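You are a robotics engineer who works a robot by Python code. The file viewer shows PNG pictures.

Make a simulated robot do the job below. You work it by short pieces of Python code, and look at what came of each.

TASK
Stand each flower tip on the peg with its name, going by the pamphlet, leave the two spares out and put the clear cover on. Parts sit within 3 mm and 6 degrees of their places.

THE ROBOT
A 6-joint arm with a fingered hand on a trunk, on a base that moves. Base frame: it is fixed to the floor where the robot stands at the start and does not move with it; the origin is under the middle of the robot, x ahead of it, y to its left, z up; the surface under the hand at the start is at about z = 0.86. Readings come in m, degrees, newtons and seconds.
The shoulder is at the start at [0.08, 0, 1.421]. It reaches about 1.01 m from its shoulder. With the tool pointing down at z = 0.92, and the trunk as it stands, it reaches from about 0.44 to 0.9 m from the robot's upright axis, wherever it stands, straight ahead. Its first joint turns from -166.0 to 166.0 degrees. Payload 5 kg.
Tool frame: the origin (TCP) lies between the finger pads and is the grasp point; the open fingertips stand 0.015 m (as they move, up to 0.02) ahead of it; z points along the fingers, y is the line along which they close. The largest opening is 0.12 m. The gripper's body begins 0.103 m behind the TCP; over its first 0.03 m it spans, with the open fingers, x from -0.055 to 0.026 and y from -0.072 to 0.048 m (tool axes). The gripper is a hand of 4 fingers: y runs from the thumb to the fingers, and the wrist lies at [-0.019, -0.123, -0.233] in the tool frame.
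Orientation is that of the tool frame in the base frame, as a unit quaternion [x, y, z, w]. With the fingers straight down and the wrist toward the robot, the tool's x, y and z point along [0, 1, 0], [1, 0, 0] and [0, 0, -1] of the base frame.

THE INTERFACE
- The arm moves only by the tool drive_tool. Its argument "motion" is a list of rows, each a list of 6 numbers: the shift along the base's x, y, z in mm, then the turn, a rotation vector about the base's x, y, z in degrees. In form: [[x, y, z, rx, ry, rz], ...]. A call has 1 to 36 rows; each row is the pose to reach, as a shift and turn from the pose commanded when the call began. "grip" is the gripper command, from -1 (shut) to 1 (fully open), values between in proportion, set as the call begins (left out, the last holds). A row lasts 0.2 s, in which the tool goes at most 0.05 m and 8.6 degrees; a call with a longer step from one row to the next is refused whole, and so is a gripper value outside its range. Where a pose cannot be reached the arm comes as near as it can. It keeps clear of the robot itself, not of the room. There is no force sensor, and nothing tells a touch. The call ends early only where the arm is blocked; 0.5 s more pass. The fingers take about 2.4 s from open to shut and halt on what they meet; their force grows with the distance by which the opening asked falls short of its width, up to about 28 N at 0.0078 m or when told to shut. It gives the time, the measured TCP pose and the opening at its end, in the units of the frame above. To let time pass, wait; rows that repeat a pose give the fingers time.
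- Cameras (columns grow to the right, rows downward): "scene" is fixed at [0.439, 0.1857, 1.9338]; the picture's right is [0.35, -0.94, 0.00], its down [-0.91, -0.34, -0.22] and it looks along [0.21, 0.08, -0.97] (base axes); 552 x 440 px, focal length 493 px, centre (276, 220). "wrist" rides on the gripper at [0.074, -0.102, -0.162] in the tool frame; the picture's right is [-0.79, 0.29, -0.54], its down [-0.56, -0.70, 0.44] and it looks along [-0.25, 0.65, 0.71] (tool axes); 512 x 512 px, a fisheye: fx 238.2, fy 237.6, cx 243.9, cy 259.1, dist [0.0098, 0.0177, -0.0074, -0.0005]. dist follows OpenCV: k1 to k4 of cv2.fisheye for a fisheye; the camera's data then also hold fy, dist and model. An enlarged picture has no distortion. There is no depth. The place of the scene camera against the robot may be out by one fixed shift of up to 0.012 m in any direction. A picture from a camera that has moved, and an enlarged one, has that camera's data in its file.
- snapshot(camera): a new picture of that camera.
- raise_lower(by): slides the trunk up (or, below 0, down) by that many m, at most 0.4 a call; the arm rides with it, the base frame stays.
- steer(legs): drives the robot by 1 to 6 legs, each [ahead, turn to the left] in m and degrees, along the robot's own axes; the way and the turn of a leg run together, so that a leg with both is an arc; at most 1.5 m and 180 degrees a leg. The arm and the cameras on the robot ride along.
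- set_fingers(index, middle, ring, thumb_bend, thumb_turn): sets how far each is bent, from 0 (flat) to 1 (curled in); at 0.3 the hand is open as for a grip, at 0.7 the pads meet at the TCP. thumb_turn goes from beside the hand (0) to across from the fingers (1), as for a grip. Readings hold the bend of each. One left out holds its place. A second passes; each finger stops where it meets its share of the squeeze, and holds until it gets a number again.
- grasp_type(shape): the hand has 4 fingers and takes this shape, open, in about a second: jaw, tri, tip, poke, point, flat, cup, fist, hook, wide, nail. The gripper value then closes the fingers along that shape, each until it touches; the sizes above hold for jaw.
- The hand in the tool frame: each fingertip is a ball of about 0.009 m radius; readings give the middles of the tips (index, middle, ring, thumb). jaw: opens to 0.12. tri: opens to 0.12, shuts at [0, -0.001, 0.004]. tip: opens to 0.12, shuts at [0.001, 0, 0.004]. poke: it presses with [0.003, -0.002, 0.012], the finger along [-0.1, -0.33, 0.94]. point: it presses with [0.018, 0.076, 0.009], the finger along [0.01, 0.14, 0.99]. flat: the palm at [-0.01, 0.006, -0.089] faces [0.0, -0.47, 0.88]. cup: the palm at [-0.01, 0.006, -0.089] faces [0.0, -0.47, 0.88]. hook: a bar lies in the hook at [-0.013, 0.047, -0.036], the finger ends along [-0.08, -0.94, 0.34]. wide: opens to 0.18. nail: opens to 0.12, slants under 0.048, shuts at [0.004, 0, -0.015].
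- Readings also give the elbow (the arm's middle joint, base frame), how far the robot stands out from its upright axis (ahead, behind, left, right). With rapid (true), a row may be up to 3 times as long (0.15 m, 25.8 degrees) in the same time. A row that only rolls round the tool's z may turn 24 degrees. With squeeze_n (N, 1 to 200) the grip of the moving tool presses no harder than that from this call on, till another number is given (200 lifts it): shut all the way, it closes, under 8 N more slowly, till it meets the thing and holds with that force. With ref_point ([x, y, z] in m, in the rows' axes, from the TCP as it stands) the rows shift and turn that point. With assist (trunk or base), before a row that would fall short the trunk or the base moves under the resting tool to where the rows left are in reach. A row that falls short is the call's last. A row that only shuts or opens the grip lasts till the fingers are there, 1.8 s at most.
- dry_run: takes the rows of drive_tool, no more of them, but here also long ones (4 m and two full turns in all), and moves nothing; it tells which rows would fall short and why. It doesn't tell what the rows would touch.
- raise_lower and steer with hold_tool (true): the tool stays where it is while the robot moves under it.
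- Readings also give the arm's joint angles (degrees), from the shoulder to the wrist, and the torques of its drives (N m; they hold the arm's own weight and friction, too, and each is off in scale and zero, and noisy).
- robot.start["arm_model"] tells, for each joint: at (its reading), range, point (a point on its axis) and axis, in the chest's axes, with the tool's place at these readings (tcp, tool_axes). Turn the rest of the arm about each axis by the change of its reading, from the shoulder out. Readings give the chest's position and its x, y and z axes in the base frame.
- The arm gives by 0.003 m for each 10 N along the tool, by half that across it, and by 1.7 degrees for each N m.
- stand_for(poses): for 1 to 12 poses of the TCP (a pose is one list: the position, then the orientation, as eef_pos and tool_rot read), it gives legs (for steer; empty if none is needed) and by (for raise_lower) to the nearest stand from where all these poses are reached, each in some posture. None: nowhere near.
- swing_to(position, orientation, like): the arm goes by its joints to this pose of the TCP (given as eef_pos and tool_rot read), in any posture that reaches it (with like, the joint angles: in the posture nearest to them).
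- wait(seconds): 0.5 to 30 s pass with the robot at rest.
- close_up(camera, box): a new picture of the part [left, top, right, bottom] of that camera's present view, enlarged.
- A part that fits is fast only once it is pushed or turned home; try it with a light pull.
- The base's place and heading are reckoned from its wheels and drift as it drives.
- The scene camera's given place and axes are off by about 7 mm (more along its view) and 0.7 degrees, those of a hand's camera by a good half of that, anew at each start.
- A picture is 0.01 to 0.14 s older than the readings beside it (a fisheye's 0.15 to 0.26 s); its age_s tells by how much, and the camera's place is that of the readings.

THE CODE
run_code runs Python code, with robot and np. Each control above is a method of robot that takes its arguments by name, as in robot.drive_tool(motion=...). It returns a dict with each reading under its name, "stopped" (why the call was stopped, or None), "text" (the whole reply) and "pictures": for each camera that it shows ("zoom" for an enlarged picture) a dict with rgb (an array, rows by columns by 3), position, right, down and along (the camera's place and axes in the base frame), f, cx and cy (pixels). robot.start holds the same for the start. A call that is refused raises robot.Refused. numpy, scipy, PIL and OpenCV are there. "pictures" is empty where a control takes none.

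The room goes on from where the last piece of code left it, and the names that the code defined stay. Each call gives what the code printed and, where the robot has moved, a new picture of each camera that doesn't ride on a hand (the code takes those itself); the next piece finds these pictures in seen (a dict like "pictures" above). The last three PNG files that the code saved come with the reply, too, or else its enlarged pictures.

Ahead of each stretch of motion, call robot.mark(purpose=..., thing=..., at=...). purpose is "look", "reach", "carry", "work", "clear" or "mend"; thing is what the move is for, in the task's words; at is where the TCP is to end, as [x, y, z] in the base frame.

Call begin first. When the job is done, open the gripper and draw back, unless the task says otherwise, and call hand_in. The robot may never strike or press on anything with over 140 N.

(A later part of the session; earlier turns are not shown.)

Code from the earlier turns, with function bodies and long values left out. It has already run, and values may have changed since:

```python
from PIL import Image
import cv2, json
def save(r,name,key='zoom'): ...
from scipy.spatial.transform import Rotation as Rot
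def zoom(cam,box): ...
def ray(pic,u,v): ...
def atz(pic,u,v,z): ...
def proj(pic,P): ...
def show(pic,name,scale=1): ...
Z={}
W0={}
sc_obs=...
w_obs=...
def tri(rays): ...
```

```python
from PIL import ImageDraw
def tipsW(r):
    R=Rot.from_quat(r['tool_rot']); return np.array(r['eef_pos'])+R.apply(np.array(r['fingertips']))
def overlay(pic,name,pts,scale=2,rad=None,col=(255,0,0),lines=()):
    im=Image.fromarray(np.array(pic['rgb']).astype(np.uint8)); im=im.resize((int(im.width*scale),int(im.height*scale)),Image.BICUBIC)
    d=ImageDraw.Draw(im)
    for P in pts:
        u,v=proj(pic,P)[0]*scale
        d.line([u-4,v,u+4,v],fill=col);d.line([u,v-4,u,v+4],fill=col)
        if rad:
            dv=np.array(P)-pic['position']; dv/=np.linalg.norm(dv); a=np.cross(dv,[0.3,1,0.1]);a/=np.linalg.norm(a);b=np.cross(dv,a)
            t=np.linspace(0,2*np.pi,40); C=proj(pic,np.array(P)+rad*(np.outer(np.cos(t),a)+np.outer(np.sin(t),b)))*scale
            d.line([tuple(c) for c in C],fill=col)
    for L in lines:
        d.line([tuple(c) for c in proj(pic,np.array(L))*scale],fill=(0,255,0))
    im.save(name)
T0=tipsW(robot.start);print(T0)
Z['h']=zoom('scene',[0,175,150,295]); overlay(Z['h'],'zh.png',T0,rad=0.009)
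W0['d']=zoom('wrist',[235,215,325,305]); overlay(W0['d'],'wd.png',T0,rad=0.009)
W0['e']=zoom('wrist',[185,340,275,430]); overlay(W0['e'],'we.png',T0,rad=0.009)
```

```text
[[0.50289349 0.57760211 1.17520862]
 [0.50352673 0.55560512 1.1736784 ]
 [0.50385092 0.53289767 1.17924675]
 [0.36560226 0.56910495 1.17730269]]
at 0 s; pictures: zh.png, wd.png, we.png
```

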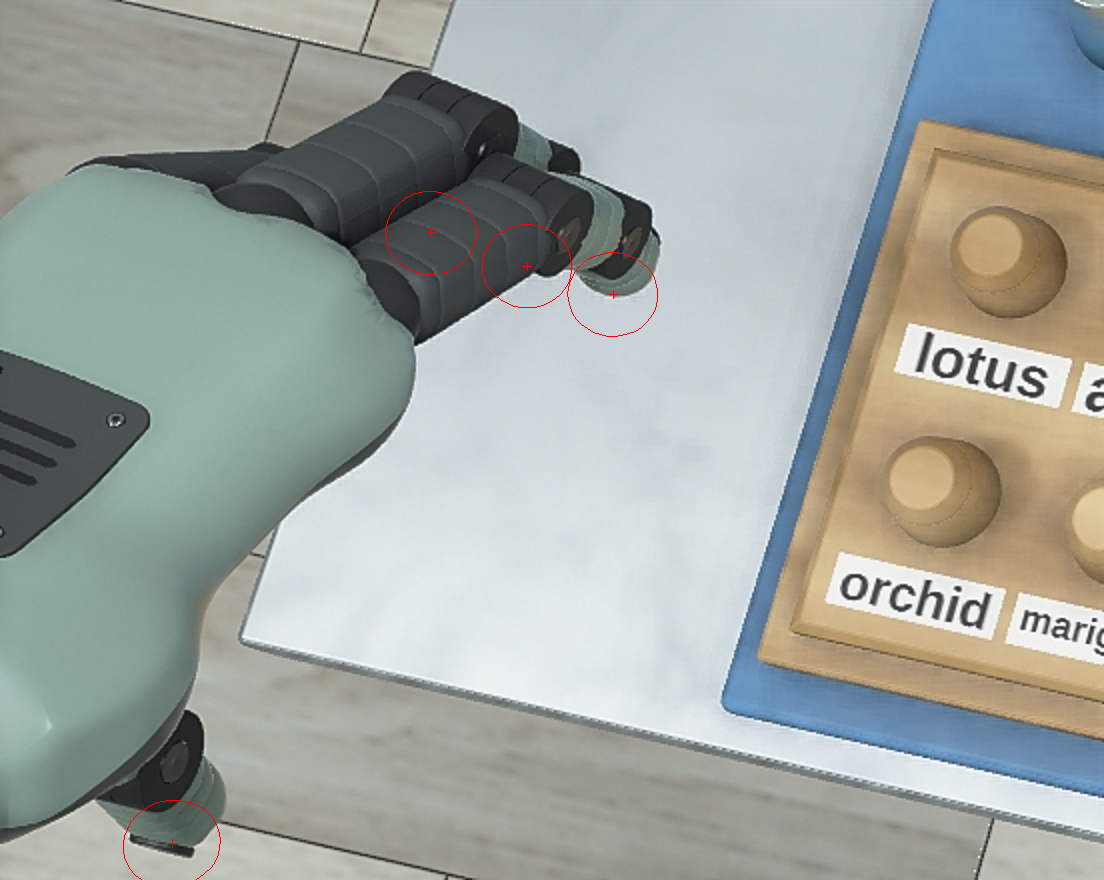

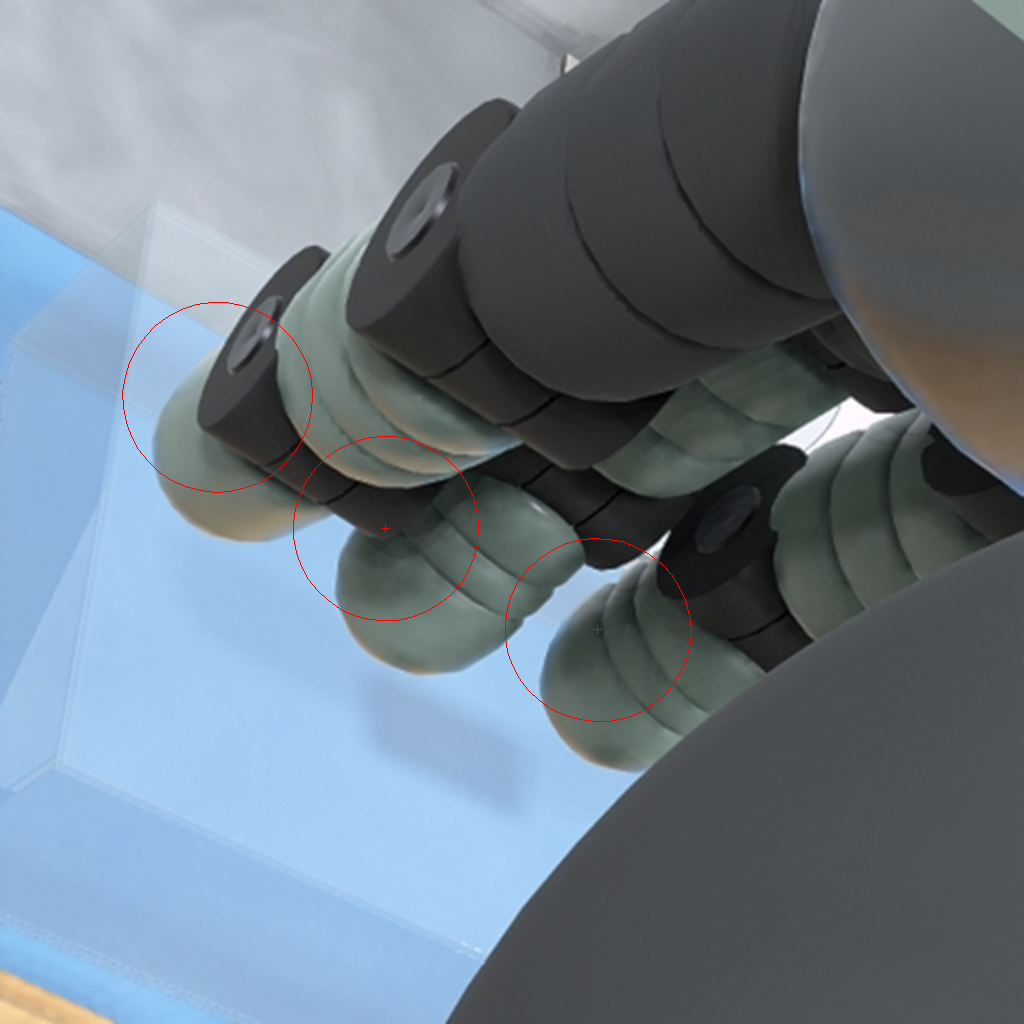

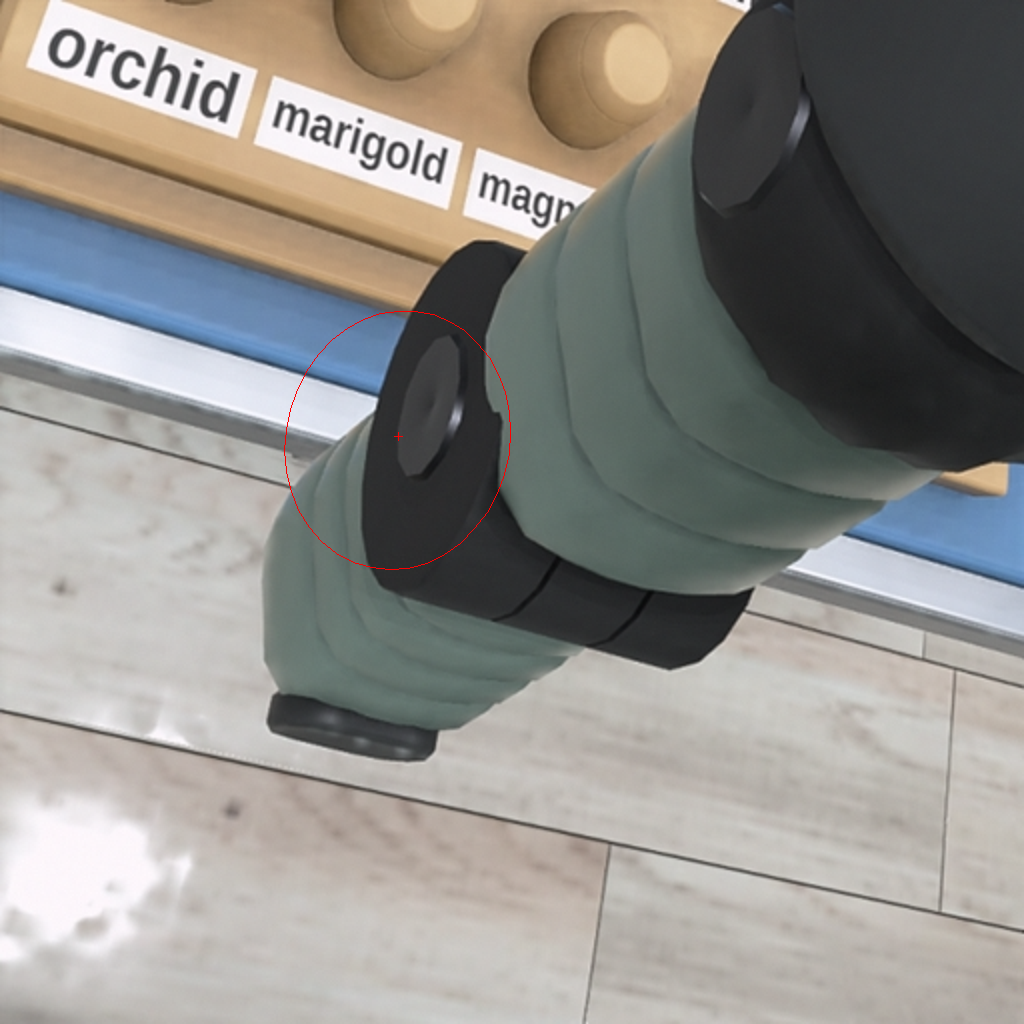

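```python
from scipy.optimize import least_squares
sc_obs['t_orchid']=('G',542,413)
sc_base={'lotus':('F',365,185),'violet':('F',429,488),'camellia':('F',355,779),'magnolia':('D',530,275),'anemone':('D',258,552),'zinnia':('D',810,529),'jasmine':('E',791,395),'primrose':('E',153,583),'marigold':('C',568,232),'hyacinth':('C',221,623),'aster':('C',816,628),'orchid':('G',499,468)}
TN=list(sc_base)
PEG={'lotus':(0,0),'aster':(0,1),'violet':(0,2),'zinnia':(0,3),'camellia':(0,4),'orchid':(1,0),'marigold':(1,1),'magnolia':(1,2),'primrose':(1,3),'hyacinth':(1,4)}
def meta(p): return {k:(np.array(v,float) if k in('position','right','down','along','dist') else v) for k,v in p.items() if k!='rgb'}
OBS=[] # (cam, meta, name, u, v, sigma_px, viewid)
for k,(z,u,v) in sc_obs.items(): OBS.append(('s',meta(Z[z]),k,u/2,v/2,0.6,0))
for k,(z,u,v) in sc_base.items(): OBS.append(('s',meta(Z[z]),'b_'+k,u/2,v/2,1.0,0))
for k,(z,u,v) in w_obs.items(): OBS.append(('w',meta(W0[z]),k,u/2,v/2,0.8,0))
# label corners (free points on the board's top)
for n,a,b in [('L_lot1',(287,410),(359,307)),('L_lot2',(264,490),(341,358)),('L_lot3',(555,470),(524,377)),('L_lot4',(534,550),(511,426)),('L_ast1',(575,476),(537,381)),('L_ast4',(825,616),(678,495))]:
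    OBS.append(('s',meta(Z['A']),n,a[0]/2,a[1]/2,0.6,0));OBS.append(('w',meta(W0['a']),n,b[0]/2,b[1]/2,0.8,0))
for n,a,b in [('L_orc1',(234,426),(263,567)),('L_orc2',(210,508),(241,630)),('L_orc3',(506,487),(449,632)),('L_orc4',(485,569),(433,694)),('L_mar4',(780,636),(619,757))]:
    OBS.append(('s',meta(Z['I']),n,a[0]/2,a[1]/2,0.6,0));OBS.append(('w',meta(W0['a']),n,b[0]/2,b[1]/2,0.8,0))
FIX={'f0':T0[0],'f1':T0[1],'f2':T0[2],'f3':T0[3]}
OBS+= [('s',meta(Z['h']),'f2',617/2,255/2,3,0),('s',meta(Z['h']),'f3',178/2,802/2,5,0),
 ('w',meta(W0['d']),'f0',248/2,448/2,5,0),('w',meta(W0['d']),'f1',428/2,582/2,5,0),('w',meta(W0['d']),'f2',632/2,682/2,5,0)]
def corr(m,dp,dr):
    Rm=np.c_[m['right'],m['down'],m['along']]; U,_,Vt=np.linalg.svd(Rm); Rm=U@Vt
    R2=Rm@Rot.from_rotvec(dr).as_matrix(); q=dict(m); q['position']=m['position']+Rm@dp; q['right'],q['down'],q['along']=R2.T; return q
PAR={'s_p':np.zeros(3),'s_r':np.zeros(3),'w_p':np.zeros(3),'w_r':np.zeros(3),'ztop':np.array([0.92]),'zmat':np.array([0.864]),'zpeg':np.array([0.925]),'zlab':np.array([0.885]),'board':np.array([0.55,0.44,0.13,0.071,0.054])}
for k in TN:
    z,u,v=sc_obs['t_'+k]; PAR['xy_'+k]=atz(Z[z],u/2,v/2,0.92)[:2]
def pegxy(P,k):
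    b=P['board'];i,j=PEG[k]; c,s=np.cos(b[2]),np.sin(b[2]); l=np.array([(0.5-i)*b[3],(2-j)*b[4]])
    return b[:2]+np.array([c*l[0]-s*l[1],s*l[0]+c*l[1]])
def point(P,n):
    if n in FIX: return FIX[n]
    if n[:2]=='t_': return np.r_[P['xy_'+n[2:]],P['ztop']]
    if n[:2]=='b_': return np.r_[P['xy_'+n[2:]],P['zmat']]
    if n[:2]=='p_': return np.r_[pegxy(P,n[2:]),P['zpeg']]
    if n[:2]=='L_': return np.r_[P[n],P['zlab']]
    return P[n]
def camc(P,cam,m,vid=None):
    q=corr(m,P[cam+'_p'],P[cam+'_r'])
    if cam=='w' and ('v%s'%vid) in P:
        e=P['v%s'%vid]; q=corr(q,e[:3],e[3:])
    return q
def BA(verbose=True):
    global PAR
    for o in OBS:
        n=o[2]
        if n[:2]=='L_' and n not in PAR: PAR[n]=atz(o[1],o[3],o[4],0.885)[:2]
        if n[:2]=='X_' and n not in PAR: PAR[n]=atz(o[1],o[3],o[4],0.9)
        if o[0]=='w' and 'v%s'%o[6] not in PAR: PAR['v%s'%o[6]]=np.zeros(6)
    keys=list(PAR); sz=np.cumsum([0]+[len(PAR[k]) for k in keys])
    un=lambda x:{k:x[sz[i]:sz[i+1]] for i,k in enumerate(keys)}
    groups={}
    for i,o in enumerate(OBS): groups.setdefault((o[0],o[6],o[1]['f'],o[1]['cx'],o[1]['cy']),[]).append(i)
    def res(x,raw=False):
        P=un(x); E=np.zeros((len(OBS),2))
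        for g,idx in groups.items():
            o=OBS[idx[0]]; q=camc(P,o[0],o[1],o[6])
            E[idx]=proj(q,np.array([point(P,OBS[i][2]) for i in idx]))-np.array([OBS[i][3:5] for i in idx])
        if raw: return E
        r=[(E/np.array([o[5] for o in OBS])[:,None]).ravel(),P['s_p']/0.009,P['s_r']/np.radians(0.5),P['w_p']/0.003,P['w_r']/np.radians(0.35),(P['zmat']-0.864)/0.01]
        for k in keys:
            if k[0]=='v': r+= [P[k][:3]/0.0005,P[k][3:]/np.radians(0.1)]
        return np.concatenate(r)
    s=least_squares(res,np.concatenate([PAR[k] for k in keys]),x_scale=0.001,loss='soft_l1',f_scale=2.5)
    PAR=un(s.x); sd=un(np.sqrt(np.diag(np.linalg.inv(s.jac.T@s.jac)))); E=res(s.x,True)
    if verbose:
        print('cost',round(s.cost,1),'n',len(OBS))
        for k in keys:
            if k[:2]!='L_': print(k,np.round(PAR[k],4),np.round(sd[k]*1000,1))
        for o,e in zip(OBS,E):
            if np.linalg.norm(e)>2.5*o[5]: print('  out',o[0],o[6],o[2],e.round(1))
    return sd
sd=BA()
for k in PEG: print(k,pegxy(PAR,k).round(4))
```

```text
cost 16.7 n 73
s_p [-0.0021  0.0047 -0.0138] [3.6 2.9 6.8]
s_r [-0.0007  0.007  -0.0102] [2.6 2.8 4.8]
w_p [-0.0016 -0.0048  0.0062] [1.1 1.1 2.1]
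w_r [-0.0004 -0.0036  0.0016] [3.6 3.7 3.7]
ztop [0.9165] [3.1]
zmat [0.8719] [3.5]
zpeg [0.922] [2.9]
zlab [0.8975] [3.2]
board [0.5511 0.4376 0.1461 0.0708 0.0544] [1.4 1.4 5.  0.6 0.5]
xy_lotus [0.7888 0.613 ] [3.1 1.7]
xy_violet [0.7276 0.5701] [2.6 1.4]
xy_camellia [0.6593 0.5577] [2.1 1.1]
xy_magnolia [0.86   0.1336] [4.3 4.4]
xy_anemone [0.7892 0.1639] [3.6 4. ]
xy_zinnia [0.8308 0.0673] [4.2 4.9]
xy_jasmine [0.7035 0.147 ] [3.1 4. ]
xy_primrose [0.6275 0.2453] [2.3 3. ]
xy_marigold [0.6129 0.1233] [2.6 4.1]
xy_hyacinth [0.5238 0.158 ] [2.2 3.7]
xy_aster [0.5614 0.0576] [2.7 4.6]
xy_orchid [0.7363 0.086 ] [3.5 4.5]
v0 [-0.     -0.0001  0.0001 -0.     -0.0003  0.0001] [0.5 0.5 0.5 1.7 1.7 1.7]
  out w 0 p_marigold [-0.1 -2. ]
lotus [0.5703 0.5504]
aster [0.5782 0.4966]
violet [0.5861 0.4427]
zinnia [0.594  0.3889]
camellia [0.602 0.335]
orchid [0.5002 0.5401]
marigold [0.5081 0.4863]
magnolia [0.516  0.4324]
primrose [0.524  0.3786]
hyacinth [0.5319 0.3247]
at 0 s; pictures: none, as the robot has not moved
```

```python
AM=robot.start['arm_model']; q0=np.array(AM['at']); JP=np.array(AM['point']); JA=np.array(AM['axis']); JR=np.array(AM['range'])
def FK(q,chest):
    p=np.array(AM['tcp']); R=np.array(AM['tool_axes']).T; pts=JP.copy()
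    for i in range(6,-1,-1):
        if i==2: continue
        r=Rot.from_rotvec(JA[i]/np.linalg.norm(JA[i])*np.radians(q[i]-q0[i])).as_matrix()
        p=JP[i]+r@(p-JP[i]); R=r@R; pts[i+1:]=JP[i]+(pts[i+1:]-JP[i])@r.T
    return p+chest,R,pts+chest
RD=np.array([[0,1,0],[1,0,0],[0,0,-1.]]).T
def Rt(yaw,tilt=0): return Rot.from_euler('z',yaw,degrees=True).as_matrix()@Rot.from_euler('y',-tilt,degrees=True).as_matrix()@RD
idx6=[0,1,3,4,5,6]
def IK(p,R,chest,qi=None):
    qi=q0.copy() if qi is None else np.array(qi,float)
    def f(x):
        q=qi.copy();q[idx6]=x;pp,RR,_=FK(q,chest)
        return np.r_[pp-p,0.3*Rot.from_matrix(RR@R.T).as_rotvec()]
    s=least_squares(f,qi[idx6],x_scale=10); q=qi.copy();q[idx6]=s.x
    return q,np.linalg.norm(s.fun)
for cz in (1.42,1.32,1.22):
    ch=np.array([0,0,cz]); print('chest',cz)
    for n in ['lotus','violet','camellia','magnolia','zinnia','hyacinth','aster']:
        s=''
        for yaw in (-30,0,30,60):
            q,e=IK(np.r_[PAR['xy_'+n],0.905],Rt(yaw),ch); s+=f' | {yaw}: e{e*1000:.0f} {q[[1,3,4,5,6]].round(0).astype(int)}'
        print(n,s)
    for n in ['lotus','orchid','hyacinth']:
        s=''
        for yaw in (-30,0,30,60):
            q,e=IK(np.r_[pegxy(PAR,n),0.97],Rt(yaw),ch); s+=f' | {yaw}: e{e*1000:.0f} {q[[1,3,4,5,6]].round(0).astype(int)}'
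        print('peg',n,s)
```

```text
chest 1.42
lotus  | -30: e145 [ 65  12 -38 -57  90] | 0: e111 [ 64  12 -34 -42  62] | 30: e97 [ 63  12 -12 -32  19] | 60: e108 [ 64  12  19 -33 -33]
violet  | -30: e88 [ 64  12 -38 -62  91] | 0: e51 [ 63  12 -34 -47  62] | 30: e35 [ 63  12 -12 -36  19] | 60: e47 [ 63  12  20 -37 -34]
camellia  | -30: e47 [ 63  12 -38 -68  93] | 0: e8 [ 63  12 -35 -53  65] | 30: e0 [ 52  34 -11 -51  19] | 60: e0 [ 58  21  17 -45 -29]
magnolia  | -30: e0 [ 55  29 -30 -59  55] | 0: e0 [ 48  43  -7 -54  12] | 30: e0 [ 54  30  19 -51 -33] | 60: e30 [ 63  12  37 -56 -74]
zinnia  | -30: e0 [ 42  53 -25 -67  44] | 0: e0 [ 39  59  -3 -61   5] | 30: e0 [ 44  49  20 -62 -36] | 60: e9 [ 63  12  38 -61 -78]
hyacinth  | -30: e0 [  4 113 -32 -97  52] | 0: e0 [ -1 119 -14 -84  21] | 30: e0 [  0 118  10 -82 -15] | 60: e0 [  6 111  29 -93 -46]
aster  | -30: e0 [  3 114 -26 -90  39] | 0: e0 [  0 117  -4 -81   5] | 30: e0 [  4 114  19 -85 -29] | 60: e0 [ 11 104  34 -98 -58]
peg lotus  | -30: e0 [ 57  35 -37 -90  87] | 0: e0 [ 43  62 -30 -83  53] | 30: e0 [ 38  72 -12 -75  20] | 60: e0 [ 39  69  10 -73 -16]
peg orchid  | -30: e0 [  46   57  -38 -102   84] | 0: e0 [ 36  76 -32 -91  54] | 30: e0 [ 31  85 -15 -82  23] | 60: e0 [ 31  84   7 -79 -11]
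peg hyacinth  | -30: e0 [  22   99  -38 -108   61] | 0: e0 [ 16 109 -24 -96  34] | 30: e0 [ 14 112  -3 -89   4] | 60: e0 [ 17 108  19 -92 -27]
chest 1.32
lotus  | -30: e121 [ 71  12 -37 -64  86] | 0: e85 [ 71  12 -31 -50  57] | 30: e70 [ 70  12 -10 -40  17] | 60: e82 [ 71  12  18 -41 -30]
violet  | -30: e64 [ 71  12 -37 -70  86] | 0: e26 [ 71  12 -31 -56  57] | 30: e8 [ 71  12 -10 -46  16] | 60: e21 [ 71  12  18 -47 -31]
camellia  | -30: e24 [ 71  12 -37 -77  89] | 0: e0 [ 57  40 -29 -73  52] | 30: e0 [ 51  53 -10 -68  16] | 60: e0 [ 54  47  13 -66 -22]
magnolia  | -30: e0 [ 53  50 -26 -76  46] | 0: e0 [ 48  58  -6 -70  10] | 30: e0 [ 52  50  16 -69 -27] | 60: e5 [ 71  12  34 -65 -69]
zinnia  | -30: e0 [ 44  66 -23 -81  38] | 0: e0 [ 42  71  -3 -76   4] | 30: e0 [ 46  63  19 -77 -30] | 60: e0 [ 58  39  33 -80 -65]
hyacinth  | -30: e0 [  11  123  -35 -111   42] | 0: e0 [   7  129  -14 -101   16] | 30: e0 [   7  128   10 -100  -12] | 60: e0 [  13  121   31 -107  -38]
aster  | -30: e0 [  10  124  -27 -105   32] | 0: e0 [  8 128  -4 -99   4] | 30: e0 [  11  123   20 -101  -23] | 60: e0 [  18  114   36 -111  -48]
peg lotus  | -30: e0 [  58   49  -38 -102   78] | 0: e0 [ 48  70 -30 -94  47] | 30: e0 [ 43  79 -12 -88  17] | 60: e0 [ 45  77   9 -86 -13]
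peg orchid  | -30: e0 [  50   66  -40 -112   75] | 0: e0 [  41   83  -32 -102   47] | 30: e0 [ 37  92 -15 -95  19] | 60: e0 [ 37  92   7 -92  -9]
peg hyacinth  | -30: e0 [  30  106  -42 -119   51] | 0: e0 [  24  116  -26 -110   27] | 30: e0 [  23  119   -3 -105    3] | 60: e0 [  25  115   20 -106  -21]
chest 1.22
lotus  | -30: e107 [ 78  12 -36 -70  82] | 0: e70 [ 78  12 -29 -57  53] | 30: e54 [ 78  12  -9 -48  15] | 60: e67 [ 78  12  16 -49 -28]
violet  | -30: e51 [ 78  12 -36 -77  82] | 0: e11 [ 78  12 -29 -64  53] | 30: e0 [ 71  28  -8 -63  13] | 60: e7 [ 78  12  16 -56 -28]
camellia  | -30: e10 [ 78  12 -37 -84  84] | 0: e0 [ 61  50 -27 -85  46] | 30: e0 [ 56  60  -9 -80  13] | 60: e0 [ 58  55  12 -78 -19]
magnolia  | -30: e0 [ 57  58 -25 -87  40] | 0: e0 [ 53  65  -6 -82   9] | 30: e0 [ 57  58  15 -81 -23] | 60: e0 [ 69  31  31 -81 -58]
zinnia  | -30: e0 [ 50  72 -23 -92  33] | 0: e0 [ 48  77  -3 -88   4] | 30: e0 [ 51  69  18 -88 -26] | 60: e0 [ 61  49  33 -91 -58]
hyacinth  | -30: e0 [  22  129  -40 -125   31] | 0: e0 [  19  136  -16 -119   11] | 30: e0 [  20  134   11 -118   -8] | 60: e0 [  24  127   35 -121  -28]
aster  | -30: e0 [  22  130  -30 -121   23] | 0: e0 [  20  134   -4 -117    3] | 30: e0 [  22  129   22 -118  -17] | 60: e0 [  27  119   41 -123  -37]
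peg lotus  | -30: e0 [  64   53  -40 -110   71] | 0: e0 [  55   73  -31 -103   41] | 30: e0 [ 51  82 -12 -98  15] | 60: e0 [ 52  80   9 -96 -12]
peg orchid  | -30: e0 [  57   69  -44 -120   68] | 0: e0 [  50   86  -34 -111   41] | 30: e0 [  46   95  -15 -106   16] | 60: e0 [  46   94    7 -104   -8]
peg hyacinth  | -30: e0 [  40  109  -48 -128   40] | 0: e0 [  36  119  -29 -122   20] | 30: e0 [  34  122   -3 -120    2] | 60: e0 [  36  117   22 -120  -16]
at 0 s; pictures: none, as the robot has not moved
```

```python
def IKb(p,R,base,cz,qi=None):
    Rb=Rot.from_euler('z',base[2],degrees=True).as_matrix()
    pl=Rb.T@(np.array(p)-np.r_[base[:2],0]); 
    if qi is None:
        qi=np.array([-np.degrees(np.arctan2(pl[1],pl[0]-0.08)),35,0,80,0,-80,0.])
    return IK(pl,Rb.T@R,np.array([0,0,cz]),qi)
poses=[('t_'+n,np.r_[PAR['xy_'+n],z]) for n in ['lotus','violet','magnolia','zinnia','hyacinth','aster'] for z in (0.905,1.0)]+[('p_'+n,np.r_[pegxy(PAR,n),z]) for n in ['lotus','orchid','hyacinth'] for z in (1.0,)]+[('cov',np.array([0.55,0.44,1.08]))]
for turn,dist,cz in [(60,0.18,1.40),(70,0.2,1.40),(75,0.2,1.38),(50,0.15,1.40)]:
    base=np.array([dist*np.cos(np.radians(turn)),dist*np.sin(np.radians(turn)),turn]); print(base.round(3),cz)
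    for n,p in poses:
        s=''
        for yaw in (-20,8,35):
            q,e=IKb(p,Rt(yaw),base,cz); s+=f' | {yaw}: e{e*1000:.0f} {q[[0,1,3,5]].round(0).astype(int)}'
        print(' ',n,p[2],s)
qq=lambda y:Rot.from_matrix(Rt(y)).as_quat().tolist()
print(robot.stand_for(poses=[list(p)+qq(8) for n,p in poses if n in('t_lotus','t_magnolia','t_zinnia','t_hyacinth','p_hyacinth','p_orchid','cov')]))
```

```text
[ 0.09   0.156 60.   ] 1.4
  t_lotus 0.905  | -20: e0 [ 22  50  42 -73] | 8: e0 [ 27  42  56 -65] | 35: e0 [ 32  42  56 -62]
  t_lotus 1.0  | -20: e0 [ 22  51  56 -85] | 8: e0 [ 27  45  67 -78] | 35: e0 [ 32  45  67 -76]
  t_violet 0.905  | -20: e0 [ 22  35  70 -84] | 8: e0 [ 27  30  79 -75] | 35: e0 [ 33  30  79 -72]
  t_violet 1.0  | -20: e0 [ 22  39  80 -96] | 8: e0 [ 27  34  88 -88] | 35: e0 [ 33  34  88 -85]
  t_magnolia 0.905  | -20: e0 [ 66  36  67 -68] | 8: e0 [ 72  38  63 -67] | 35: e0 [ 76  47  48 -72]
  t_magnolia 1.0  | -20: e0 [ 66  40  77 -81] | 8: e0 [ 72  42  74 -80] | 35: e0 [ 76  49  60 -84]
  t_zinnia 0.905  | -20: e0 [ 73  33  73 -69] | 8: e0 [ 78  37  67 -70] | 35: e0 [ 82  45  51 -76]
  t_zinnia 1.0  | -20: e0 [ 73  37  82 -82] | 8: e0 [ 78  40  77 -83] | 35: e0 [ 82  47  63 -88]
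  t_hyacinth 0.905  | -20: e0 [ 69 -10 132 -85] | 8: e0 [ 81  -8 129 -88] | 35: e0 [  87   -1  123 -100]
  t_hyacinth 1.0  | -20: e0 [  69   -1  142 -105] | 8: e0 [  81    1  139 -107] | 35: e0 [  87    7  132 -115]
  t_aster 0.905  | -20: e0 [ 85  -1 123 -85] | 8: e0 [ 93   3 118 -91] | 35: e0 [  97   10  109 -103]
  t_aster 1.0  | -20: e0 [  85    7  132 -102] | 8: e0 [  93   11  127 -107] | 35: e0 [  97   17  118 -115]
  p_lotus 1.0  | -20: e0 [  12   22  109 -111] | 8: e0 [  18   18  116 -101] | 35: e0 [ 26  17 118 -98]
  p_orchid 1.0  | -20: e0 [   6   16  119 -116] | 8: e0 [  12   11  126 -106] | 35: e0 [  21   10  129 -101]
  p_hyacinth 1.0  | -20: e0 [  36    3  138 -110] | 8: e0 [  47    1  140 -104] | 35: e0 [  58    4  136 -107]
  cov 1.08  | -20: e0 [  21   21  130 -123] | 8: e0 [  29   18  135 -118] | 35: e0 [  39   19  135 -117]
[6.80e-02 1.88e-01 7.00e+01] 1.4
  t_lotus 0.905  | -20: e0 [ 37  51  39 -69] | 8: e0 [ 41  44  53 -62] | 35: e0 [ 46  45  51 -60]
  t_lotus 1.0  | -20: e0 [ 37  52  54 -82] | 8: e0 [ 41  47  64 -76] | 35: e0 [ 46  47  63 -74]
  t_violet 0.905  | -20: e0 [ 37  36  69 -81] | 8: e0 [ 42  31  76 -73] | 35: e0 [ 48  32  75 -71]
  t_violet 1.0  | -20: e0 [ 37  39  78 -93] | 8: e0 [ 42  36  85 -86] | 35: e0 [ 48  36  84 -84]
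  t_magnolia 0.905  | -20: e0 [ 79  44  54 -61] | 8: e0 [ 84  47  47 -60] | 35: e3 [ 88  64  12 -57]
  t_magnolia 1.0  | -20: e0 [ 79  46  65 -75] | 8: e0 [ 84  49  60 -74] | 35: e0 [ 88  58  41 -76]
  t_zinnia 0.905  | -20: e0 [ 86  41  59 -63] | 8: e0 [ 91  45  51 -64] | 35: e0 [ 94  64  12 -60]
  t_zinnia 1.0  | -20: e0 [ 86  44  70 -77] | 8: e0 [ 91  47  63 -77] | 35: e0 [ 94  57  43 -80]
  t_hyacinth 0.905  | -20: e0 [ 85  -4 126 -85] | 8: e0 [ 95  -1 123 -89] | 35: e0 [  99    5  115 -101]
  t_hyacinth 1.0  | -20: e0 [  85    4  136 -103] | 8: e0 [  95    7  132 -106] | 35: e0 [  99   13  124 -114]
  t_aster 0.905  | -20: e0 [ 98   5 115 -84] | 8: e0 [105  10 110 -90] | 35: e0 [ 108   17  100 -101]
  t_aster 1.0  | -20: e0 [  98   13  124 -100] | 8: e0 [ 105   17  118 -104] | 35: e0 [ 108   23  108 -113]
  p_lotus 1.0  | -20: e0 [  29   22  109 -108] | 8: e0 [  35   18  116 -100] | 35: e0 [ 42  18 116 -97]
  p_orchid 1.0  | -20: e0 [  23   16  120 -114] | 8: e0 [  30   11  127 -104] | 35: e0 [  39   10  128 -101]
  p_hyacinth 1.0  | -20: e0 [  55    5  134 -107] | 8: e0 [  65    4  136 -103] | 35: e0 [  74    8  131 -107]
  cov 1.08  | -20: e0 [  39   22  129 -121] | 8: e0 [  47   20  133 -116] | 35: e0 [  56   21  131 -116]
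[5.20e-02 1.93e-01 7.50e+01] 1.38
  t_lotus 0.905  | -20: e0 [ 43  56  33 -67] | 8: e0 [ 48  48  48 -62] | 35: e0 [ 53  50  46 -59]
  t_lotus 1.0  | -20: e0 [ 43  56  49 -81] | 8: e0 [ 48  51  60 -75] | 35: e0 [ 53  52  58 -73]
  t_violet 0.905  | -20: e0 [ 44  39  66 -81] | 8: e0 [ 49  35  74 -73] | 35: e0 [ 54  36  72 -72]
  t_violet 1.0  | -20: e0 [ 44  43  75 -92] | 8: e0 [ 49  39  82 -86] | 35: e0 [ 54  40  80 -84]
  t_magnolia 0.905  | -20: e0 [ 85  49  47 -59] | 8: e0 [ 90  53  38 -58] | 35: e16 [ 93  66  12 -56]
  t_magnolia 1.0  | -20: e0 [ 85  51  58 -73] | 8: e0 [ 90  54  52 -72] | 35: e0 [ 93  68  23 -70]
  t_zinnia 0.905  | -20: e0 [ 91  46  53 -62] | 8: e0 [ 96  51  43 -62] | 35: e13 [ 98  66  12 -60]
  t_zinnia 1.0  | -20: e0 [ 91  49  63 -75] | 8: e0 [ 96  53  55 -75] | 35: e0 [ 98  66  28 -75]
  t_hyacinth 0.905  | -20: e0 [ 90   0 125 -88] | 8: e0 [ 99   3 121 -92] | 35: e0 [ 104   10  113 -102]
  t_hyacinth 1.0  | -20: e0 [  90    9  134 -106] | 8: e0 [  99   12  130 -108] | 35: e0 [ 104   17  121 -115]
  t_aster 0.905  | -20: e0 [102  10 113 -86] | 8: e0 [109  14 107 -92] | 35: e0 [ 112   21   97 -102]
  t_aster 1.0  | -20: e0 [ 102   17  121 -102] | 8: e0 [ 109   21  115 -106] | 35: e0 [ 112   27  105 -113]
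  p_lotus 1.0  | -20: e0 [  36   25  108 -109] | 8: e0 [  42   22  114 -101] | 35: e0 [ 50  22 114 -99]
  p_orchid 1.0  | -20: e0 [  31   19  119 -115] | 8: e0 [  38   15  126 -106] | 35: e0 [  47   14  126 -104]
  p_hyacinth 1.0  | -20: e0 [  62   10  133 -109] | 8: e0 [  72    9  134 -106] | 35: e0 [  80   13  128 -110]
  cov 1.08  | -20: e0 [  46   26  126 -121] | 8: e0 [  55   24  130 -118] | 35: e0 [  63   25  128 -117]
[ 0.096  0.115 50.   ] 1.4
  t_lotus 0.905  | -20: e0 [  8  56  30 -70] | 8: e0 [ 12  45  51 -64] | 35: e0 [ 18  44  53 -60]
  t_lotus 1.0  | -20: e0 [  8  54  48 -84] | 8: e0 [ 12  47  63 -77] | 35: e0 [ 18  47  64 -74]
  t_violet 0.905  | -20: e0 [  8  38  65 -84] | 8: e0 [ 12  32  75 -75] | 35: e0 [ 18  31  77 -71]
  t_violet 1.0  | -20: e0 [  8  41  75 -96] | 8: e0 [ 12  36  84 -87] | 35: e0 [ 18  35  86 -84]
  t_magnolia 0.905  | -20: e0 [ 52  33  74 -71] | 8: e0 [ 58  34  71 -70] | 35: e0 [ 62  41  60 -75]
  t_magnolia 1.0  | -20: e0 [ 52  37  83 -84] | 8: e0 [ 58  38  81 -83] | 35: e0 [ 62  44  70 -87]
  t_zinnia 0.905  | -20: e0 [ 59  29  80 -73] | 8: e0 [ 64  32  76 -73] | 35: e0 [ 68  39  63 -79]
  t_zinnia 1.0  | -20: e0 [ 59  34  88 -86] | 8: e0 [ 64  36  85 -86] | 35: e0 [ 68  42  73 -91]
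  t_hyacinth 0.905  | -20: e0 [ 49 -13 135 -86] | 8: e0 [ 62 -12 134 -86] | 35: e0 [ 70  -6 128 -97]
  t_hyacinth 1.0  | -20: e0 [  49   -4  145 -106] | 8: e0 [  62   -3  144 -106] | 35: e0 [  70    3  138 -113]
  t_aster 0.905  | -20: e0 [ 68  -6 128 -85] | 8: e0 [ 78  -2 124 -90] | 35: e0 [  82    5  116 -102]
  t_aster 1.0  | -20: e0 [  68    3  137 -103] | 8: e0 [  78    6  133 -107] | 35: e0 [  82   12  125 -115]
  p_lotus 1.0  | -20: e0 [  -3   25  103 -111] | 8: e0 [   2   20  112 -102] | 35: e0 [  9  19 115 -97]
  p_orchid 1.0  | -20: e0 [  -9   20  113 -117] | 8: e0 [  -5   14  122 -107] | 35: e0 [   3   12  125 -101]
  p_hyacinth 1.0  | -20: e0 [  17    4  136 -113] | 8: e0 [  27    1  140 -105] | 35: e0 [  38    2  138 -105]
  cov 1.08  | -20: e0 [   4   23  126 -124] | 8: e0 [  11   19  133 -118] | 35: e0 [  20   19  134 -116]
{'stopped': None, 'text': 'legs: [[0.0, 71.6], [0.2372, 0.0], [0.0, -86.6]]\nby: 0.0', 'legs': [[0.0, 71.6], [0.2372, 0.0], [0.0, -86.6]], 'by': 0.0, 'pictures': {}}
at 0 s; pictures: scene
```

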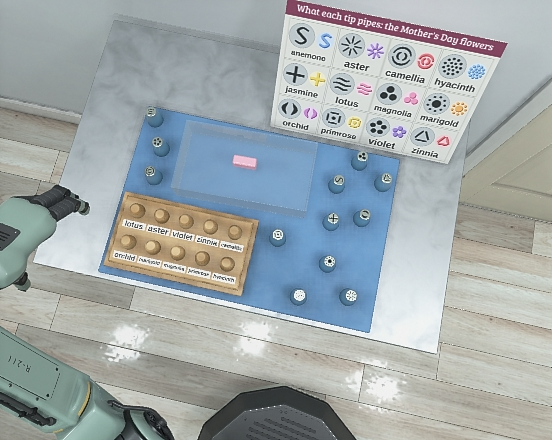

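```python
robot.mark(purpose='reach',thing='camellia tip',at=[0.659,0.558,0.907])
r=robot.grasp_type(shape='tri'); print(r['text'])
s=robot.snapshot(camera='wrist'); show(s['pictures']['wrist'],'w.png',2)
```

```text
t: 0.9
eef_pos: [0.4344, 0.569, 1.1791]
tool_rot: [0.707, 0.707, 0.001, 0.0]
width: 0.1185
shape: tri
bend: [0.31, 0.3, 0.94, 0.3, 0.97]
fingertips: [[0.0115, 0.0685, 0.0049], [-0.011, 0.0694, 0.0044], [-0.0326, -0.0086, -0.0633], [0.0, -0.0701, 0.0012]]
joint angles: [-67.1, 49.9, 0.0, 87.4, -37.9, -115.2, 43.8]
joint torques: [0.35, 29.57, 0.24, 8.91, -0.77, 1.0, 0.31]
elbow: [0.2106, 0.3086, 1.1883]
trunk travel left (down, up): [-0.7, 0.14]
robot x, y, heading: [-0.0002, -0.0017, -0.3]
stands out: [0.527, 0.296, 0.659, 0.338]
chest position: [-0.0004, -0.001, 1.4207]
chest axes: [[1.0, 0.0, 0.0], [0.0, 1.0, -0.0002], [0.0, 0.0002, 1.0]]
at 1 s; pictures: scene, w.png
```

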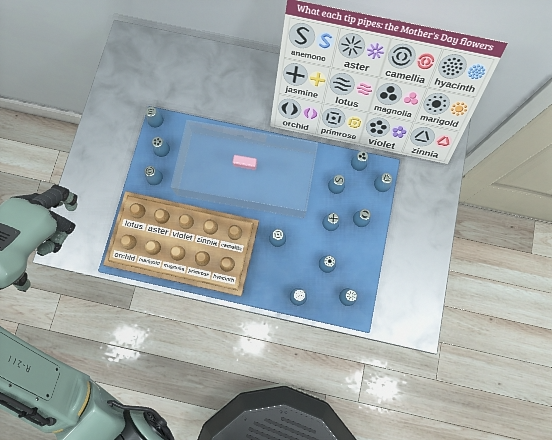

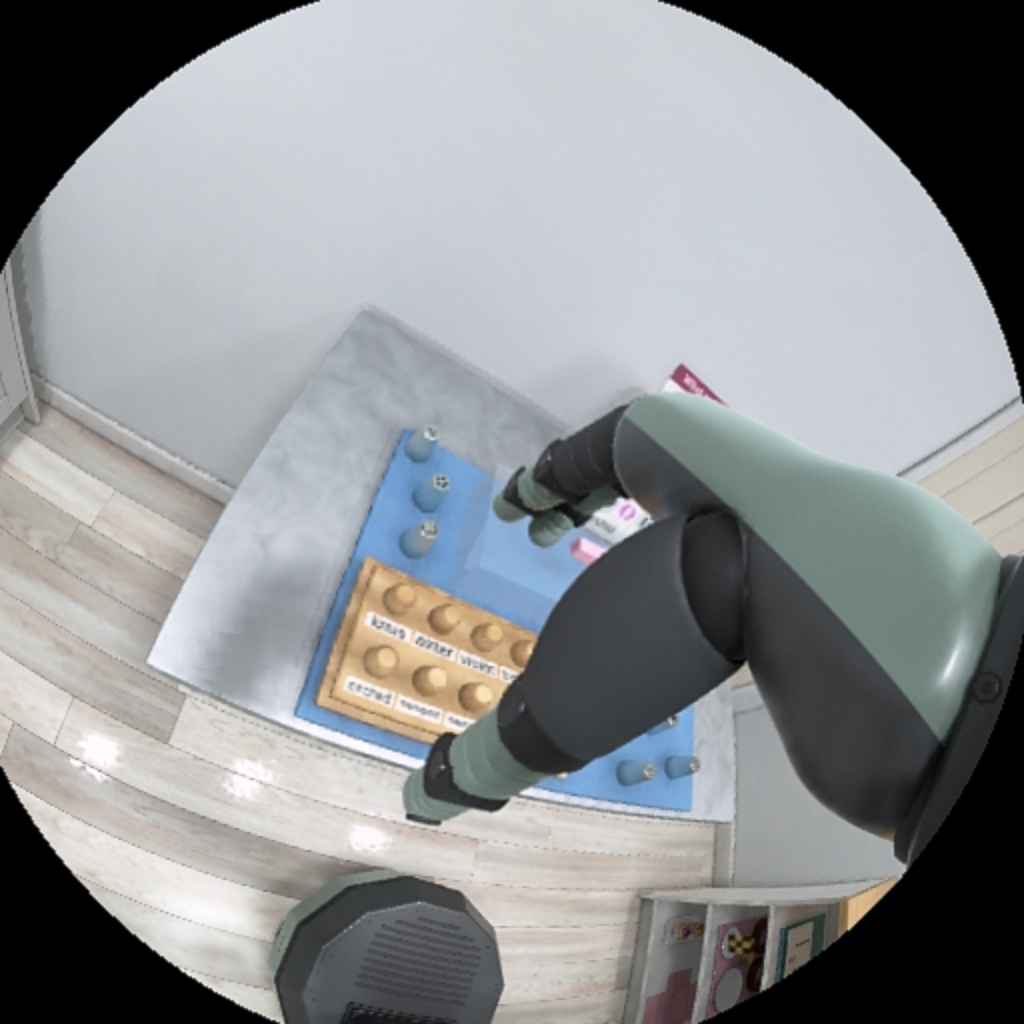

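```python
LAST=r
def pose(r=None):
    r=r or LAST; return np.array(r['eef_pos']),Rot.from_quat(r['tool_rot'])
def smooth_path(pts,blend):
    # polyline with rounded corners; blend = radius per inner point
    pts=[np.array(p,float) for p in pts]; out=[pts[0]]
    for i in range(1,len(pts)-1):
        a,b,c=pts[i-1],pts[i],pts[i+1]; rb=blend[i-1] if hasattr(blend,'__len__') else blend
        r1=min(rb,np.linalg.norm(b-a)*(0.5 if i>1 else 0.9)); r2=min(rb,np.linalg.norm(c-b)*(0.5 if i<len(pts)-2 else 0.9))
        s=b+(a-b)/np.linalg.norm(a-b)*r1; e=b+(c-b)/np.linalg.norm(c-b)*r2
        for t in np.linspace(0,1,15): out.append((1-t)**2*s+2*t*(1-t)*b+t*t*e)
    out.append(pts[-1]); return np.array(out)
def plan(pts,R1=None,vmax=0.042,acc=0.014,v0=0.008,v1=0.006,blend=0.04,rotspan=(0,1),p0=None):
    p,R=pose(); p=p if p0 is None else np.array(p0)
    P=smooth_path([p]+list(pts),blend); S=np.r_[0,np.cumsum(np.linalg.norm(np.diff(P,axis=0),axis=1))]; L=S[-1]
    rv=np.zeros(3) if R1 is None else np.degrees((Rot.from_matrix(R1)*R.inv()).as_rotvec())
    ss=np.linspace(0,L,400); v=np.minimum(vmax,np.minimum(np.sqrt(v0**2+2*acc*ss),np.sqrt(v1**2+2*acc*0.6*(L-ss))))
    T=np.r_[0,np.cumsum(np.diff(ss)/v[1:])]; n=int(np.ceil(T[-1]))
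    while True:
        s=np.interp(np.linspace(0,T[-1],n+1),T,ss); f=np.clip((s/max(L,1e-9)-rotspan[0])/(rotspan[1]-rotspan[0]),0,1)
        if np.max(np.diff(f))*np.linalg.norm(rv)<8: break
        n+=1
    X=np.array([np.interp(s,S,P[:,i]) for i in range(3)]).T
    return np.c_[(X-p)*1000,np.outer(f,rv)][1:].round(2).tolist()
def G(w): return w/0.06-1
def drive(rows,**kw):
    global LAST
    LAST=robot.drive_tool(motion=rows,**kw); r=LAST
    print('rows',len(rows),'t',r['t'],'pos',r['eef_pos'],'rot',np.degrees((Rot.from_quat(r['tool_rot'])*Rot.from_matrix(RD).inv()).as_rotvec()).round(2),'w',r['width'],'stopped',r['stopped'],'chest z',r['chest position'][2])
    return r
rows=plan([[0.65,0.56,1.03]],Rt(15))
print(robot.dry_run(motion=rows)['text'])
robot.mark(purpose='reach',thing='lotus tip',at=[0.789,0.613,0.907])
r=drive(rows,grip=G(0.052)); print(r['text'])
s=robot.snapshot(camera='wrist'); show(s['pictures']['wrist'],'w.png',2); print(meta(s['pictures']['wrist']))
```

```text
every row is in reach
fingertips at the last pose, as now bent (base frame): [[0.713, 0.588, 1.026], [0.72, 0.567, 1.025], [0.65, 0.525, 1.093], [0.583, 0.541, 1.028]]
rows 10 t 3.3 pos [0.6503, 0.5592, 1.0272] rot [ 0.24  0.08 14.79] w 0.0515 stopped None chest z 1.4207
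t: 3.3
eef_pos: [0.6503, 0.5592, 1.0272]
tool_rot: [0.61, 0.792, 0.001, -0.002]
width: 0.0515
shape: tri
bend: [0.53, 0.53, 0.95, 0.53, 1.0]
fingertips: [[0.0119, 0.0352, 0.0047], [-0.0112, 0.0353, 0.0041], [-0.0335, -0.0078, -0.0645], [0.0002, -0.0363, 0.0037]]
joint angles: [-48.0, 52.4, 0.0, 53.9, -19.7, -74.9, 32.9]
joint torques: [0.21, 31.99, 0.46, 11.64, -0.65, 1.04, 0.36]
elbow: [0.3119, 0.2582, 1.2004]
joints allow a turn about the tool's z of: [30.0, -70.0]
trunk travel left (down, up): [-0.7, 0.14]
robot x, y, heading: [-0.0002, -0.0017, -0.3]
stands out: [0.732, 0.296, 0.617, 0.338]
chest position: [-0.0002, -0.001, 1.4207]
chest axes: [[1.0, 0.0, -0.0002], [0.0, 1.0, -0.0002], [0.0002, 0.0002, 1.0]]
{'position': array([0.534 , 0.603 , 1.1903]), 'right': array([ 0.4833, -0.6896,  0.5392]), 'down': array([-0.5334, -0.7204, -0.4433]), 'along': array([ 0.6942, -0.0733, -0.716 ]), 'f': 238.2, 'cx': 243.9, 'cy': 259.1, 'fy': 237.6, 'dist': array([ 0.0098,  0.0177, -0.0074, -0.0005]), 'model': 'fisheye', 'age_s': 0.206}
at 3 s; pictures: scene, w.png
```

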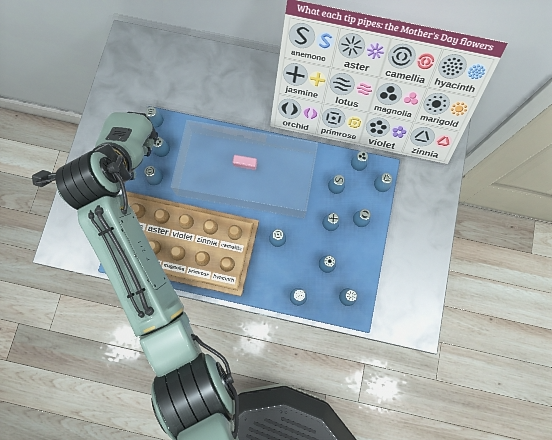

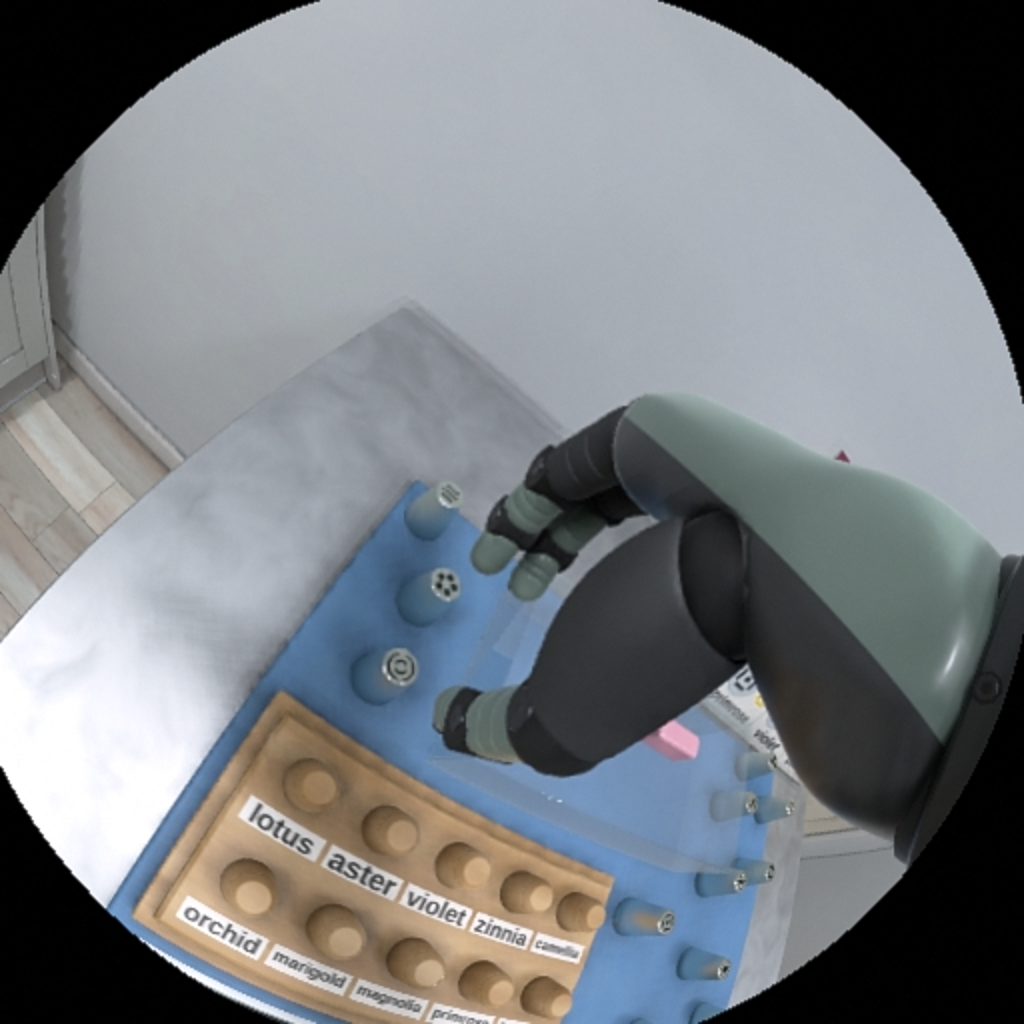

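```python
print(s['eef_pos'] if 'eef_pos' in s else s['text'])
RES=0.0002
def rect(pic,q,C,half,ang=0):
    n=int(half/RES); g=np.arange(-n,n+1)*RES
    A,B=np.meshgrid(g,g)  # image right = -y , image down = -x
    c,s_=np.cos(ang),np.sin(ang); lx,ly=-B,-A
    P=np.c_[(C[0]+c*lx-s_*ly).ravel(),(C[1]+s_*lx+c*ly).ravel(),np.full(A.size,C[2])]
    uv=proj(q,P).astype(np.float32)-0.5
    return cv2.remap(np.array(pic['rgb']).astype(np.uint8),uv[:,0].reshape(A.shape),uv[:,1].reshape(A.shape),cv2.INTER_CUBIC)
def off2w(C,du,dv): return np.array(C)+np.array([-dv*RES,-du*RES,0])
def gray(im): return cv2.cvtColor(im,cv2.COLOR_RGB2GRAY).astype(np.float32)
def subpix(M):
    _,mx,_,(x,y)=cv2.minMaxLoc(M); dx=dy=0
    if 0<x<M.shape[1]-1: dx=0.5*(M[y,x-1]-M[y,x+1])/(M[y,x-1]-2*M[y,x]+M[y,x+1])
    if 0<y<M.shape[0]-1: dy=0.5*(M[y-1,x]-M[y+1,x])/(M[y-1,x]-2*M[y,x]+M[y+1,x])
    return x+dx-(M.shape[1]-1)/2,y+dy-(M.shape[0]-1)/2,mx
def match(im,T,mask):
    g=gray(im); M=cv2.matchTemplate(g,gray(T),cv2.TM_CCOEFF_NORMED,mask=mask); M[~np.isfinite(M)]=0; return subpix(M)
def circfit(im,r,srch,sign=1):
    g=cv2.GaussianBlur(gray(im),(0,0),1.5); gx=cv2.Sobel(g,cv2.CV_32F,1,0)/8; gy=cv2.Sobel(g,cv2.CV_32F,0,1)/8
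    m=np.hypot(gx,gy); w=1/(m+0.8); gx*=w; gy*=w
    n=int(r/RES)+4; a,b=np.meshgrid(np.arange(-n,n+1),np.arange(-n,n+1)); d=np.hypot(a,b)+1e-6; k=np.exp(-(d-r/RES)**2/2/1.2**2); k/=k.sum()
    M=-sign*(cv2.filter2D(gx,-1,(k*a/d).astype(np.float32))+cv2.filter2D(gy,-1,(k*b/d).astype(np.float32)))
    c=g.shape[0]//2; h=int(srch/RES); return subpix(M[c-h:c+h+1,c-h:c+h+1].copy())
# templates from the scene camera
TPL={}
def disk(n,r): 
    a,b=np.meshgrid(np.arange(-n,n+1),np.arange(-n,n+1)); return (np.hypot(a,b)<=r/RES).astype(np.float32)
for k in TN:
    z,u,v=sc_obs['t_'+k]; q=camc(PAR,'s',meta(Z[z])); C=atz(q,u/2,v/2,PAR['ztop'][0]); T=rect(Z[z],q,C,0.011)
    TPL['t_'+k]=(T,disk(T.shape[0]//2,0.0103))
labz={'lotus':'A','aster':'A','violet':None,'zinnia':'B','camellia':'B','orchid':'I','marigold':'I','magnolia':'I','primrose':'H','hyacinth':'H'}
for k,z in labz.items():
    if z is None: continue
    q=camc(PAR,'s',meta(Z[z])); a=PAR['board'][2]; C=np.r_[pegxy(PAR,k)-0.0315*np.array([np.cos(a),np.sin(a)]),PAR['zlab']]
    T=rect(Z[z],q,C,0.016); m=np.zeros(T.shape[:2],np.float32); n=T.shape[0]//2
    A_,B_=np.meshgrid(np.arange(-n,n+1)*RES,np.arange(-n,n+1)*RES); lx=-B_*np.cos(a)-A_*np.sin(a); m[np.abs(lx)<0.0085]=1
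    TPL['L_'+k]=(T,m); PAR['L_'+k]=C[:2].copy(); u,v=proj(q,C)[0]; OBS.append(('s',meta(Z[z]),'L_'+k,u,v,0.4,0))
def sheet(ims,name,cols=6):
    h=max(i.shape[0] for i in ims); w=max(i.shape[1] for i in ims); rows=(len(ims)+cols-1)//cols; S=np.zeros((rows*h,cols*w,3),np.uint8)
    for i,im in enumerate(ims): S[i//cols*h:i//cols*h+im.shape[0],i%cols*w:i%cols*w+im.shape[1]]=im
    Image.fromarray(S).save(name)
ims=[TPL[k][0] for k in TPL]; sheet(ims,'tpl.png',7)
ims=[]
for k in PEG:
    z,u,v=sc_obs['p_'+k]; q=camc(PAR,'s',meta(Z[z])); C=atz(q,u/2,v/2,PAR['zpeg'][0]); im=rect(Z[z],q,C,0.016)
    best=max([(circfit(im,r_,0.003),r_) for r_ in np.arange(0.0082,0.0100,0.0001)],key=lambda x:x[0][2]); print(k,np.round(best[0],2),round(best[1],4)); ims.append(im)
sheet(ims,'pegs.png',5)
```

```text
taken
lotus [0.66 0.28 0.85] 0.0091
aster [1.4  1.86 0.86] 0.0091
violet [0.09 1.32 0.86] 0.0091
zinnia [1.04 2.18 0.85] 0.0092
camellia [0.98 1.77 0.83] 0.0092
orchid [ 0.57 -0.11  0.86] 0.0091
marigold [0.78 0.25 0.88] 0.0092
magnolia [ 0.29 -0.16  0.88] 0.0092
primrose [ 0.78 -0.03  0.82] 0.0092
hyacinth [-0.54  1.85  0.83] 0.0088
at 3 s; pictures: tpl.png, pegs.png
```

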